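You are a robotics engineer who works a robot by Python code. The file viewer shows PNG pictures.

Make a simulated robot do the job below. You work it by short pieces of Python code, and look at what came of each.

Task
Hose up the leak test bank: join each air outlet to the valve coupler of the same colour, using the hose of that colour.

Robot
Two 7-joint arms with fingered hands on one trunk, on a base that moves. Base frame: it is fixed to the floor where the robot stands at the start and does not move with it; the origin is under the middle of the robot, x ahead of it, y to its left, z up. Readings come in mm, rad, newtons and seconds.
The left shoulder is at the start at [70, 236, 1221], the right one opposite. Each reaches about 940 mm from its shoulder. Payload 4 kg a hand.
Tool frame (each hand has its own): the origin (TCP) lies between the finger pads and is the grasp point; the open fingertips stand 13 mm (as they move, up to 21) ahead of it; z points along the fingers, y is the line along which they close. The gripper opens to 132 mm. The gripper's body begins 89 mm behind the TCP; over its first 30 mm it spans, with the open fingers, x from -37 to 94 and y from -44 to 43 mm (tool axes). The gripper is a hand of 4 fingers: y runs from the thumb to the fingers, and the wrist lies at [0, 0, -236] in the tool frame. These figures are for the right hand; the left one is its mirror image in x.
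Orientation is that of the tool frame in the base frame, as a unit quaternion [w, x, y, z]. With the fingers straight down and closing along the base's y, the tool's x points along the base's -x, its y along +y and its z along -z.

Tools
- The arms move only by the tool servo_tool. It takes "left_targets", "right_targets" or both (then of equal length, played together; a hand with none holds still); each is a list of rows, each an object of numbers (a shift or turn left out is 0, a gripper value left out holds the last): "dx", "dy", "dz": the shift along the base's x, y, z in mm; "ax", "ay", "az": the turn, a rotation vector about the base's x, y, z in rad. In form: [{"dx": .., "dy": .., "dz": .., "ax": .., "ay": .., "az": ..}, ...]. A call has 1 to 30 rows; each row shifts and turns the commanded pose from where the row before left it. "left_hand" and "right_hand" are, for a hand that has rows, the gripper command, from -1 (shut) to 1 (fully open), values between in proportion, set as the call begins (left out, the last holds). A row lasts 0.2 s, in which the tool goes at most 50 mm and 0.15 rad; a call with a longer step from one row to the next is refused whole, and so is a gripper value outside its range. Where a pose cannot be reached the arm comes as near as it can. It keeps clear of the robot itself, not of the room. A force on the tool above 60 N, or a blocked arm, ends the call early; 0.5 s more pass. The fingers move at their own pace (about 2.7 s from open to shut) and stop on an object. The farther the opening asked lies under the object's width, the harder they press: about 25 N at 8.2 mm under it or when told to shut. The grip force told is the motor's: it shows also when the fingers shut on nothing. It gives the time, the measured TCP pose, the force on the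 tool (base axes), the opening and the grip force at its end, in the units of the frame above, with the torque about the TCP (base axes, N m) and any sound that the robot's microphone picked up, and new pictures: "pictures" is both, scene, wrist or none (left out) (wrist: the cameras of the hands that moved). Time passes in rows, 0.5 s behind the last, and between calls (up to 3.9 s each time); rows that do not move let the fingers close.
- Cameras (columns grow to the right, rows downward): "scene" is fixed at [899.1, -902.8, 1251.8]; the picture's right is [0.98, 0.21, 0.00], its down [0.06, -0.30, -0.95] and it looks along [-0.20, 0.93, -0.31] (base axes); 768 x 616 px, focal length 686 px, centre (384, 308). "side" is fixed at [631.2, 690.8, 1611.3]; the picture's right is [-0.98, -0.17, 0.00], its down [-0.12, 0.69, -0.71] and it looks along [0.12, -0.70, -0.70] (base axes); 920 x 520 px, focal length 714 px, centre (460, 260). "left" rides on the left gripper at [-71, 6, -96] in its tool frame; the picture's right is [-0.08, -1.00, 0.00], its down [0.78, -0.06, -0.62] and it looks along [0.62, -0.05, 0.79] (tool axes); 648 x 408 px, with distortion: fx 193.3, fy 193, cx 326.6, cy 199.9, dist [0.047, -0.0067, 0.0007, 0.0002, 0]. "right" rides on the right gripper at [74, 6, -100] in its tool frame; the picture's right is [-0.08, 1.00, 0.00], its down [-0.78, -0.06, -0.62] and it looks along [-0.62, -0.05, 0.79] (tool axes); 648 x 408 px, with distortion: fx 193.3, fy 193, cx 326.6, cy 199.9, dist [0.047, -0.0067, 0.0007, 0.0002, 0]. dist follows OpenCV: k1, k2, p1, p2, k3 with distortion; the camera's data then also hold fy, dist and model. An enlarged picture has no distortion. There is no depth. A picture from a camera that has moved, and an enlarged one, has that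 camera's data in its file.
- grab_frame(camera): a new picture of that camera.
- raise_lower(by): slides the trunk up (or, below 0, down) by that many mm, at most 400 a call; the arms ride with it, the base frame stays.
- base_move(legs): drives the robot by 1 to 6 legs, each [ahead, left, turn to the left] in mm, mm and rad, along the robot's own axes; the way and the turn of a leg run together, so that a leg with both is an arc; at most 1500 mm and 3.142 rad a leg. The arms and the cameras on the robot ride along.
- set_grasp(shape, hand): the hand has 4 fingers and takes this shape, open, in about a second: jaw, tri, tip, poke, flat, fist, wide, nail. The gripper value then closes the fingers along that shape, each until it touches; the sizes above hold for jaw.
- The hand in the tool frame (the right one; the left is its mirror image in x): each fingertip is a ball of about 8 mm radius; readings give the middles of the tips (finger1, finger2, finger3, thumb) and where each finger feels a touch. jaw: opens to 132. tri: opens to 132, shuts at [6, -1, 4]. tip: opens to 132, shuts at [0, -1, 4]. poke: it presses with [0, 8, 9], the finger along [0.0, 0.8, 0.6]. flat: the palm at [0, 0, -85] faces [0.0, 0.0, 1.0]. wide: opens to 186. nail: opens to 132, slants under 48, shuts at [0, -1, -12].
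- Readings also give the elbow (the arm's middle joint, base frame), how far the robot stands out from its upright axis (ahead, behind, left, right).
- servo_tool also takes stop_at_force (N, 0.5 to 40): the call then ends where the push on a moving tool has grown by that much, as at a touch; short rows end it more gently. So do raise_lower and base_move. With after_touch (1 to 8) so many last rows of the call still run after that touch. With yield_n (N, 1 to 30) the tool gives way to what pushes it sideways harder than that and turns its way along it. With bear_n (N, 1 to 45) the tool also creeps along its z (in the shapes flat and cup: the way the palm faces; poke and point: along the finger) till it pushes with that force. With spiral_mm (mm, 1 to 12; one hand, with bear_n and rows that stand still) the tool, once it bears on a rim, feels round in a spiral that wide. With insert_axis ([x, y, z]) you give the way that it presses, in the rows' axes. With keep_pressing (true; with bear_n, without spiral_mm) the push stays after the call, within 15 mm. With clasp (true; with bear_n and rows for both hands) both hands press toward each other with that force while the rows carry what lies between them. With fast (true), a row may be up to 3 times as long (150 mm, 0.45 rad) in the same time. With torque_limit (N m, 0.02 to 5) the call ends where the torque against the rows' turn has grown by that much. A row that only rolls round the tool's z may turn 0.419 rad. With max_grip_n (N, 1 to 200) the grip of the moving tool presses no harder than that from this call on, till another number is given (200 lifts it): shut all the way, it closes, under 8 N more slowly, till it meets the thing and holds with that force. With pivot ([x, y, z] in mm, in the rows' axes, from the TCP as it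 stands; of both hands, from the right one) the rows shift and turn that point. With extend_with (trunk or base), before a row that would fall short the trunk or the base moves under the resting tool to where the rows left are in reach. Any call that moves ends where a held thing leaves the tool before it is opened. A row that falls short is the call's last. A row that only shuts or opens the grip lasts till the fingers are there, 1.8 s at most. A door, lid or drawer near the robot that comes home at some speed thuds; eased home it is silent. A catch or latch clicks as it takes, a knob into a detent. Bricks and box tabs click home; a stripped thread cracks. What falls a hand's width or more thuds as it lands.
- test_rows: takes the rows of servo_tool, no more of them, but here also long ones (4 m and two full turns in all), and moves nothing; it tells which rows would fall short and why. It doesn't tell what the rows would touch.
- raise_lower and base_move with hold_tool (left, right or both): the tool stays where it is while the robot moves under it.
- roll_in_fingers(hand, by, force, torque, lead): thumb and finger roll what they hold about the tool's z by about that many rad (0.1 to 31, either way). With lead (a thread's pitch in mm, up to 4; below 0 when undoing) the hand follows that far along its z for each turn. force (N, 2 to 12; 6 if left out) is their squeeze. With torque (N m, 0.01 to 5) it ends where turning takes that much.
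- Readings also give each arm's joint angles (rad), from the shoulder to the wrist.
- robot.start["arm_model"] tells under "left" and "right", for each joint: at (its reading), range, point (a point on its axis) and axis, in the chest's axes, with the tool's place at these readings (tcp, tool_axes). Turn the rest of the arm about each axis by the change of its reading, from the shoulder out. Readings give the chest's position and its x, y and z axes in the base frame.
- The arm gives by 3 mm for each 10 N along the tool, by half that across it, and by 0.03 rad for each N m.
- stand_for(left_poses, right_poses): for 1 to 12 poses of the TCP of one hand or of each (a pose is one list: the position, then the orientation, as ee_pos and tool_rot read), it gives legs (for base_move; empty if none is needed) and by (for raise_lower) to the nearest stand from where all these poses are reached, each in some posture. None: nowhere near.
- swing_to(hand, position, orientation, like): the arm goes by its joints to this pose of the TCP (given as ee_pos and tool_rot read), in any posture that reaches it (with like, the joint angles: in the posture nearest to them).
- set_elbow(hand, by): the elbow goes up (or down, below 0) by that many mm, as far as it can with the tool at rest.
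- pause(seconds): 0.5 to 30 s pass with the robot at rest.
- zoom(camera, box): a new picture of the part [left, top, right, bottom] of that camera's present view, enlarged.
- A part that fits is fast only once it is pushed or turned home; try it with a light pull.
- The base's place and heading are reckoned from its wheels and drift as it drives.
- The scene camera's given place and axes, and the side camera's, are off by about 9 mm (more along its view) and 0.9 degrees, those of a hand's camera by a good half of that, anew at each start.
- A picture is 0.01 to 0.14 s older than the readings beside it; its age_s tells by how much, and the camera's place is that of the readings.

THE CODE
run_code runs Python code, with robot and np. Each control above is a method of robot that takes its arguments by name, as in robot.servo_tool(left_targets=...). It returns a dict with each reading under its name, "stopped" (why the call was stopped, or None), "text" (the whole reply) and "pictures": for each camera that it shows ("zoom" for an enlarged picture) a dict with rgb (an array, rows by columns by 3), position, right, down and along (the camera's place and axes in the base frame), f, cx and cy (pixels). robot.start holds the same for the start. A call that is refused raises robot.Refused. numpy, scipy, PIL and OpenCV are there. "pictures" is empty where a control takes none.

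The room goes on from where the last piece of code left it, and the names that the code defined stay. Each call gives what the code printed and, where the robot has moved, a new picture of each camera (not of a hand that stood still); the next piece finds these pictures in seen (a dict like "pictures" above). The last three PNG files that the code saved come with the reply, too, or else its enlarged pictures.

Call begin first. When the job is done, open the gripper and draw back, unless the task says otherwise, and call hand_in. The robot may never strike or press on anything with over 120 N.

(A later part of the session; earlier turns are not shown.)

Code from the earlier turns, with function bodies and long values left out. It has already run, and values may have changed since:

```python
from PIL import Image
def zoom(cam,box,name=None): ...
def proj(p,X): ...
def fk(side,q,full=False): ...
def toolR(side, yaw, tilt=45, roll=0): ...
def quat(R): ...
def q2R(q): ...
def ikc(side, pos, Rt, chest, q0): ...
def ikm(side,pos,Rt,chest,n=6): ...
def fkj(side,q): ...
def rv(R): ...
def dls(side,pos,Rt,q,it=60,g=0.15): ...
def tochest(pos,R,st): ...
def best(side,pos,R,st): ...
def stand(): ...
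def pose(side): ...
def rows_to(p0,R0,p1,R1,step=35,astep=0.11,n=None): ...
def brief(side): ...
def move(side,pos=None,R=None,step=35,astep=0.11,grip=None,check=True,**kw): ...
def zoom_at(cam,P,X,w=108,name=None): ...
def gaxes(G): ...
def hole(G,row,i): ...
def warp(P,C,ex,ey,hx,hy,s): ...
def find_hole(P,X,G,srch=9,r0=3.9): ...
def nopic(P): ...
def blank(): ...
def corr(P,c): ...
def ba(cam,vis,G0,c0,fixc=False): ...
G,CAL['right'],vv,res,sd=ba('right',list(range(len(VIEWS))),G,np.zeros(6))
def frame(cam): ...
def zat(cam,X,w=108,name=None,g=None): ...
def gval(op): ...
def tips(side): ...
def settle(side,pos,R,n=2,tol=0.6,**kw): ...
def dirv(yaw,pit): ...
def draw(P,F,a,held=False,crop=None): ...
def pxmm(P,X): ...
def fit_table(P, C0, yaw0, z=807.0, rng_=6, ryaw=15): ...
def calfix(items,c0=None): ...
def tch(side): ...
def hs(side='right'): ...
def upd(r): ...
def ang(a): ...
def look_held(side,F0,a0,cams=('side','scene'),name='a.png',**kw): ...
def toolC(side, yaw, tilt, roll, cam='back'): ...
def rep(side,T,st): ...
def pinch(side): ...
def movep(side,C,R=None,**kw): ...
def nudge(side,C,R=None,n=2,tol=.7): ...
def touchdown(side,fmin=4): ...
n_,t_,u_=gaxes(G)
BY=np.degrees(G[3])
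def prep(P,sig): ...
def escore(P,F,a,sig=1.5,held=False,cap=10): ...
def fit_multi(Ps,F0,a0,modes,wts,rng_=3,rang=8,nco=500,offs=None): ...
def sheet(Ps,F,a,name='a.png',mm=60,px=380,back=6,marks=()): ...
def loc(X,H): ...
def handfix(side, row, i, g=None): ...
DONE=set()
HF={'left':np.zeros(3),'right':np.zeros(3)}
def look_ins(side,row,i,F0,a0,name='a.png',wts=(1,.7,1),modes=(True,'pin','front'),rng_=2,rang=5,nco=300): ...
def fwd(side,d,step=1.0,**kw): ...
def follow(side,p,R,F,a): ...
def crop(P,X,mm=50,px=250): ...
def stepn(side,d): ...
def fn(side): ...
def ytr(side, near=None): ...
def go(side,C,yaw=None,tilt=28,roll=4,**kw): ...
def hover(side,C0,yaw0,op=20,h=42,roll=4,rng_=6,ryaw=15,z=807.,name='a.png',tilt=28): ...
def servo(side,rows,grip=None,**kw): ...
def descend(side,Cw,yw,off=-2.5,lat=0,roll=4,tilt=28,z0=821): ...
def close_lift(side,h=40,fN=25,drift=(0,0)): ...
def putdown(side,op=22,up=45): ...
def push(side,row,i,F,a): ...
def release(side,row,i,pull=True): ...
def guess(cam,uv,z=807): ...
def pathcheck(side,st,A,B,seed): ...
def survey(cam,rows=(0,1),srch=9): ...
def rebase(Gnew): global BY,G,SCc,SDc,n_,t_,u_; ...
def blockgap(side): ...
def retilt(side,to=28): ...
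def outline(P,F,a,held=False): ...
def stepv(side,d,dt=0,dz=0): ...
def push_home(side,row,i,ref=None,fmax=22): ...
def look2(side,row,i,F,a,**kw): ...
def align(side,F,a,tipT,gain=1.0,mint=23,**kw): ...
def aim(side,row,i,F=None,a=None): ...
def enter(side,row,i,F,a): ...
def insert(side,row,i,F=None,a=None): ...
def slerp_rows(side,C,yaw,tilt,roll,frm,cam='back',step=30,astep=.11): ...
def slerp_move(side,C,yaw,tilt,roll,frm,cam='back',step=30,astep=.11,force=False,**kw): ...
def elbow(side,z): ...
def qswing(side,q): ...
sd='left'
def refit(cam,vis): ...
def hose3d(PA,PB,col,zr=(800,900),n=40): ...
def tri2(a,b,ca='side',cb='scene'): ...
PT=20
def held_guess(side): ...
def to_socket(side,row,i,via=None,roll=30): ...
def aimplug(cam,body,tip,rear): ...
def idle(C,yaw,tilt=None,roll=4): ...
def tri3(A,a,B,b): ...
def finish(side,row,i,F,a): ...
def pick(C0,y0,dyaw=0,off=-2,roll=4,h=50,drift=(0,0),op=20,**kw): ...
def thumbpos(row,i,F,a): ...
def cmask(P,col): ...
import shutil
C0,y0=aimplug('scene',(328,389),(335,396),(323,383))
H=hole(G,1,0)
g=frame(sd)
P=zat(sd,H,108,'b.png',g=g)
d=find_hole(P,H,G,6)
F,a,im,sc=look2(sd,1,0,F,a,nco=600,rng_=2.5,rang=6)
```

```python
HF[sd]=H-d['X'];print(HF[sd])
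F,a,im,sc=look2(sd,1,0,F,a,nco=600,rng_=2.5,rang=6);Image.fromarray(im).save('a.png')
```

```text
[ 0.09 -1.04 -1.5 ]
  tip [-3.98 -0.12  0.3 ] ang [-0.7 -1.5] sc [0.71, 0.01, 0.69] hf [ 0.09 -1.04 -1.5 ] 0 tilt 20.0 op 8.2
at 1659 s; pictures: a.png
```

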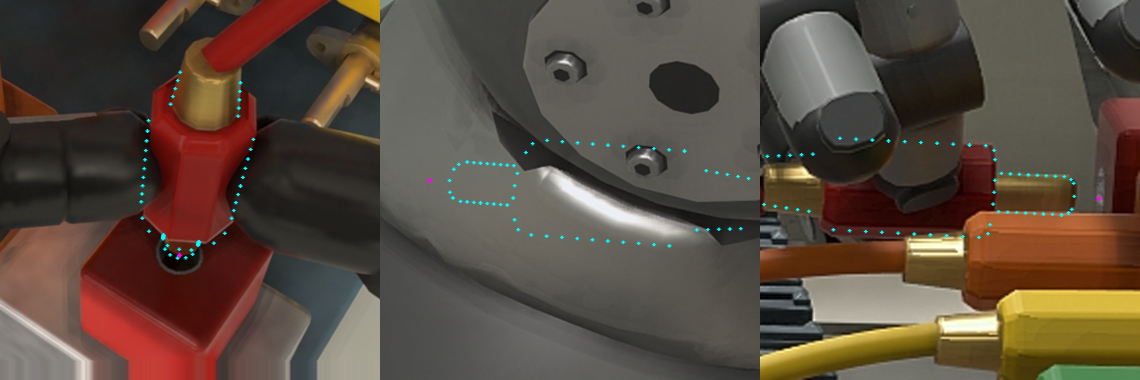

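```python
finish(sd,1,0,F,a)
go(sd,(740,250,1060),0,PT,20,step=20)
go(sd,(660,60,1060),-20,25,15,step=25)
print(len(DONE),brief(sd))
```

```text
entered [ 5.42 -0.44 -0.03] [-1.3, 0.1, 0.5] cock 1.7
  >> heard: snap
push [(-21.3, -0.8, 0.4, -4.1), (-20.3, 0.1, -1.2, -6.6), (-18.6, 0.0, -0.4, -8.7), (-18.0, -1.2, 0.6, -12.2), (-14.6, 0.2, 0.8, -10.5), (-12.9, 0.7, 1.0, -10.1), (-12.7, 0.7, 0.8, -15.4)] snap True lateral [-15.09, -4.5, 0.1] 7.4 [-4.7, -4.4]
pull [(-12.8, -6.5), (-15.0, 3.9)]
20 left pos [663.1, 53.9, 1048.3] F [0.6, -0.5, 0.1] open 24.2 grip 0.1 q [2.04, 1.12, -1.65, 2.43, -1.18, 0.15, 1.12] stop None
at 1679 s; pictures: scene, left, side, a.png
```

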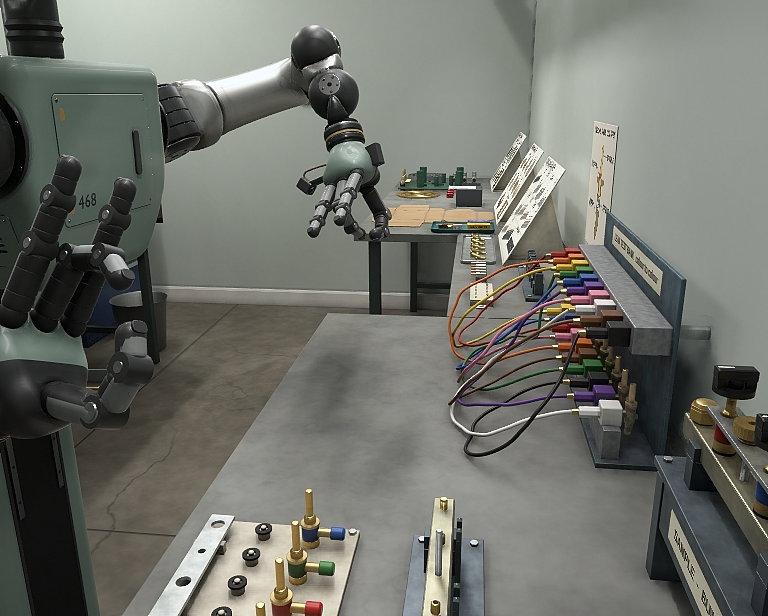

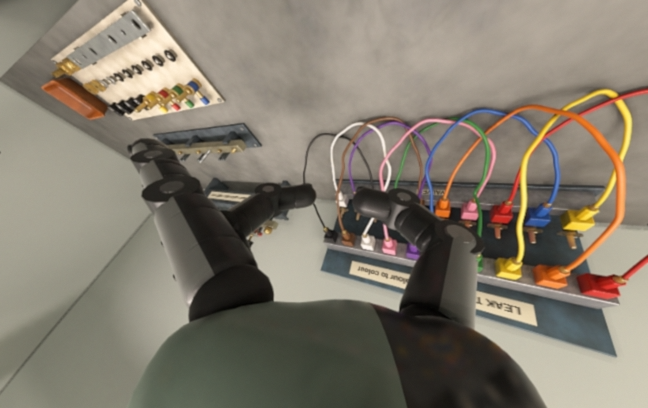

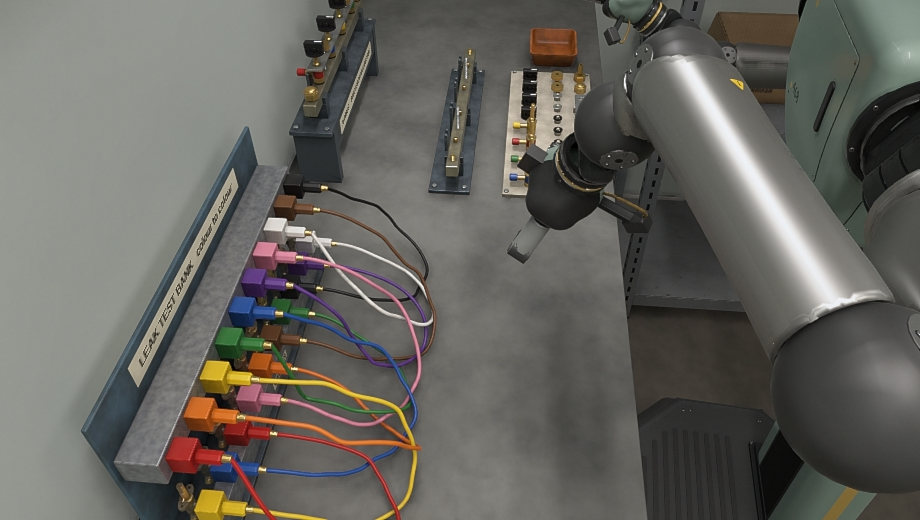

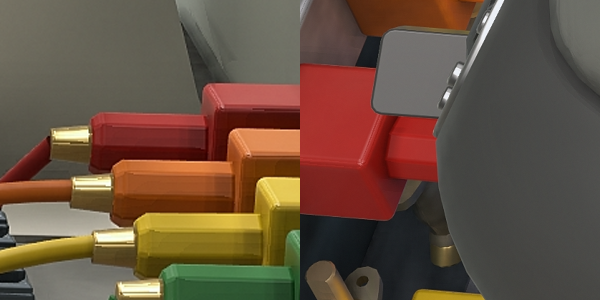

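```python
servo('left',[{}]*6,grip=1,max_grip_n=200)
servo('right',[{}]*6,grip=1,max_grip_n=200)
r=upd(robot.pause(seconds=5));print(r['left_opening'],r['right_opening'],r['left_contact_force'],r['right_contact_force'])
for cam,w,name in(('scene',128,'a.png'),('side',153,'b.png')):
    g=frame(cam);tiles=[]
    for row in(1,0):
        for i in range(10):
            H=hole(G,row,i);P=zat(cam,H-10*n_,w,g=g);tiles.append(crop(P,H-12*n_,66,240))
    Image.fromarray(np.vstack([np.hstack(tiles[k*5:k*5+5]) for k in range(4)])).save(name)
zoom('side',[130,150,490,520],'c.png');
```

```text
132.2 132.0 [-0.4, 0.6, -0.5] [0.1, 0.1, 0.4]
at 1691 s; pictures: scene, right, left, side, a.png, b.png, c.png
```

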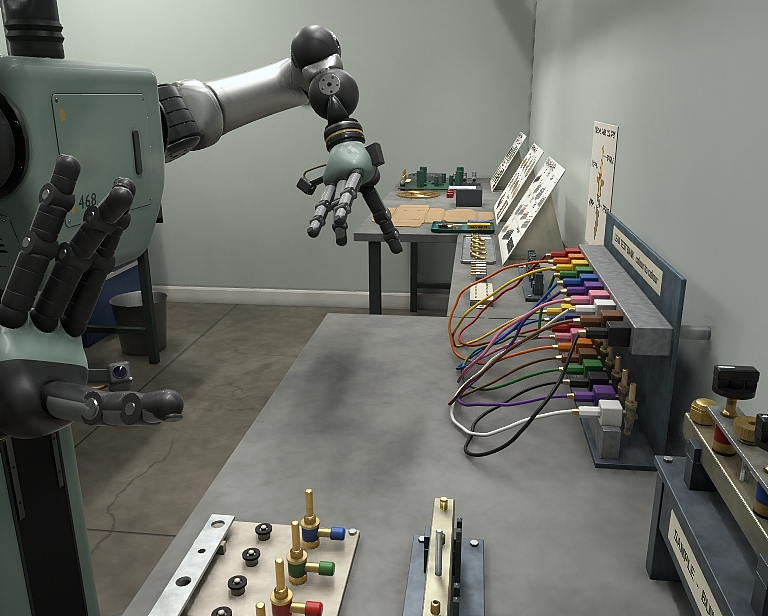

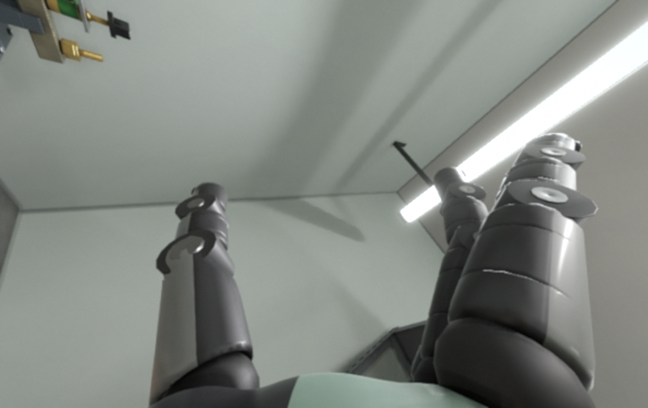

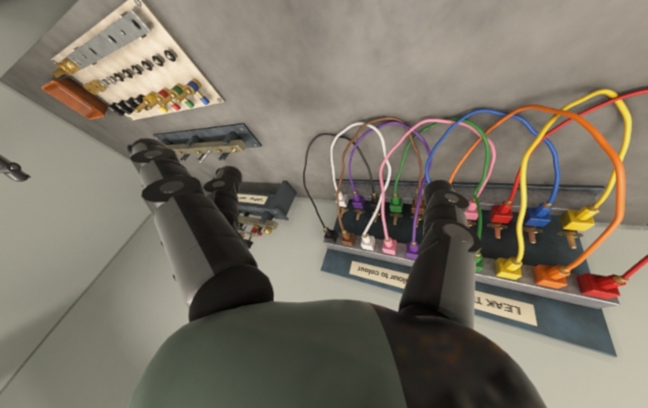

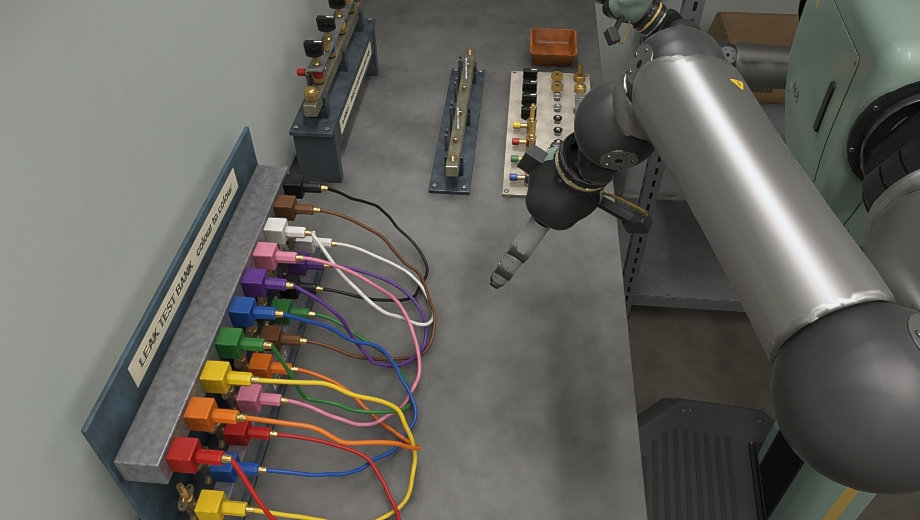

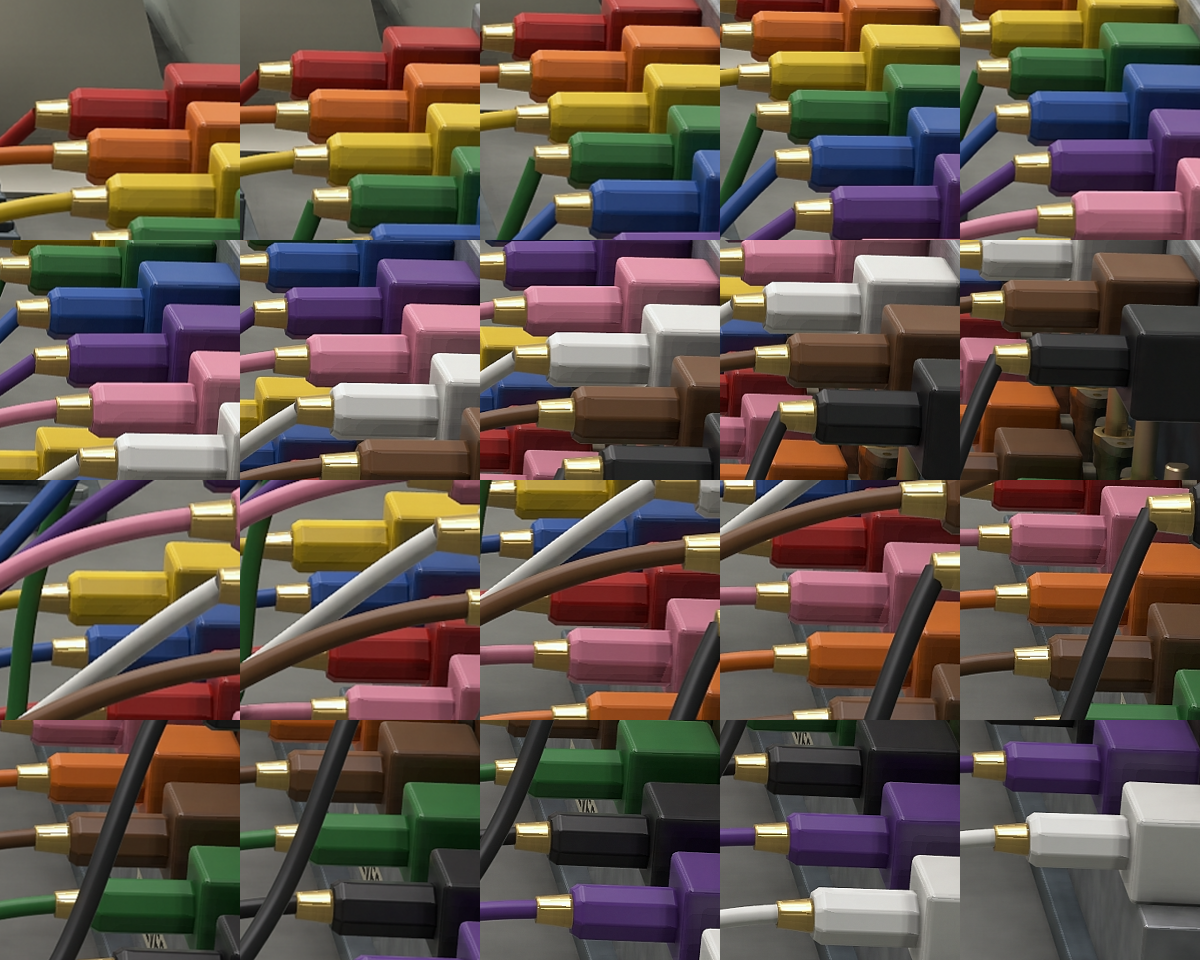

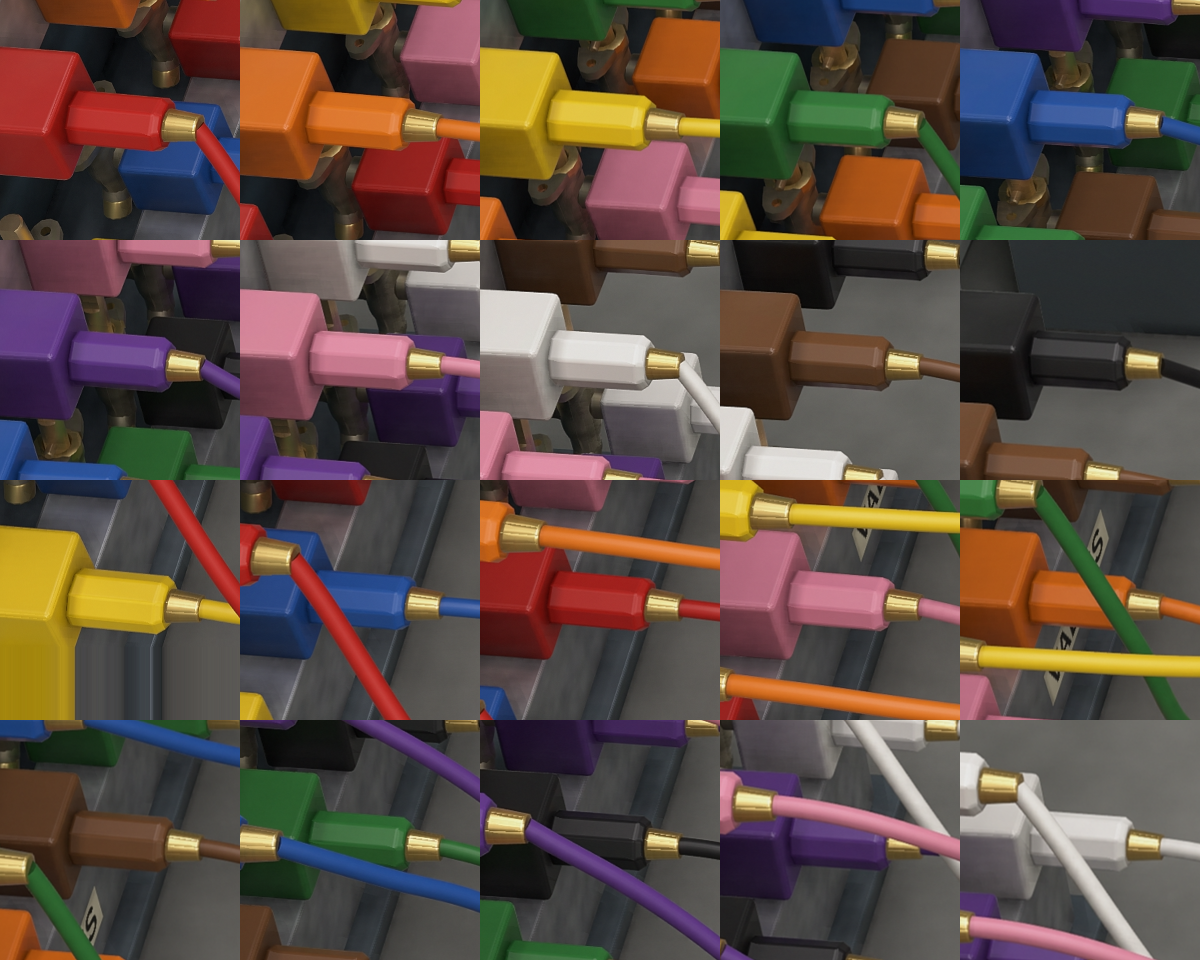

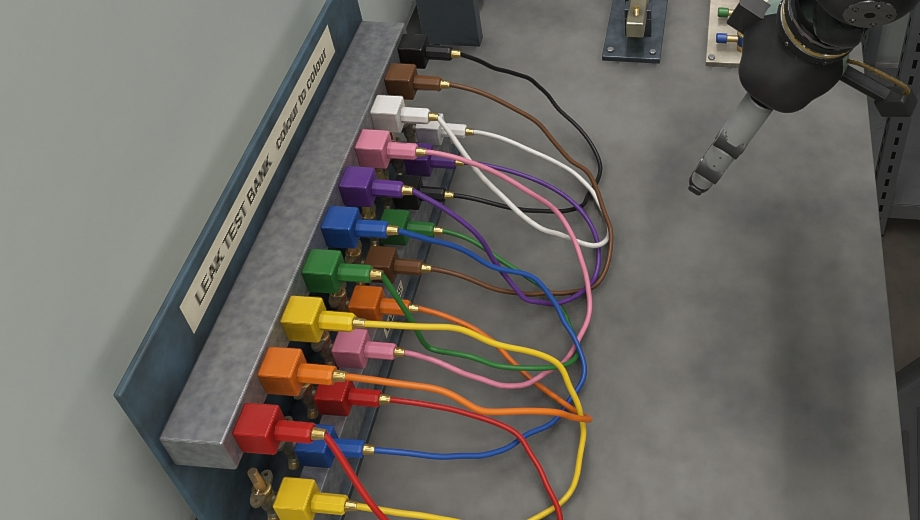

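Request:
hand_in()

```text
Handed in.
```

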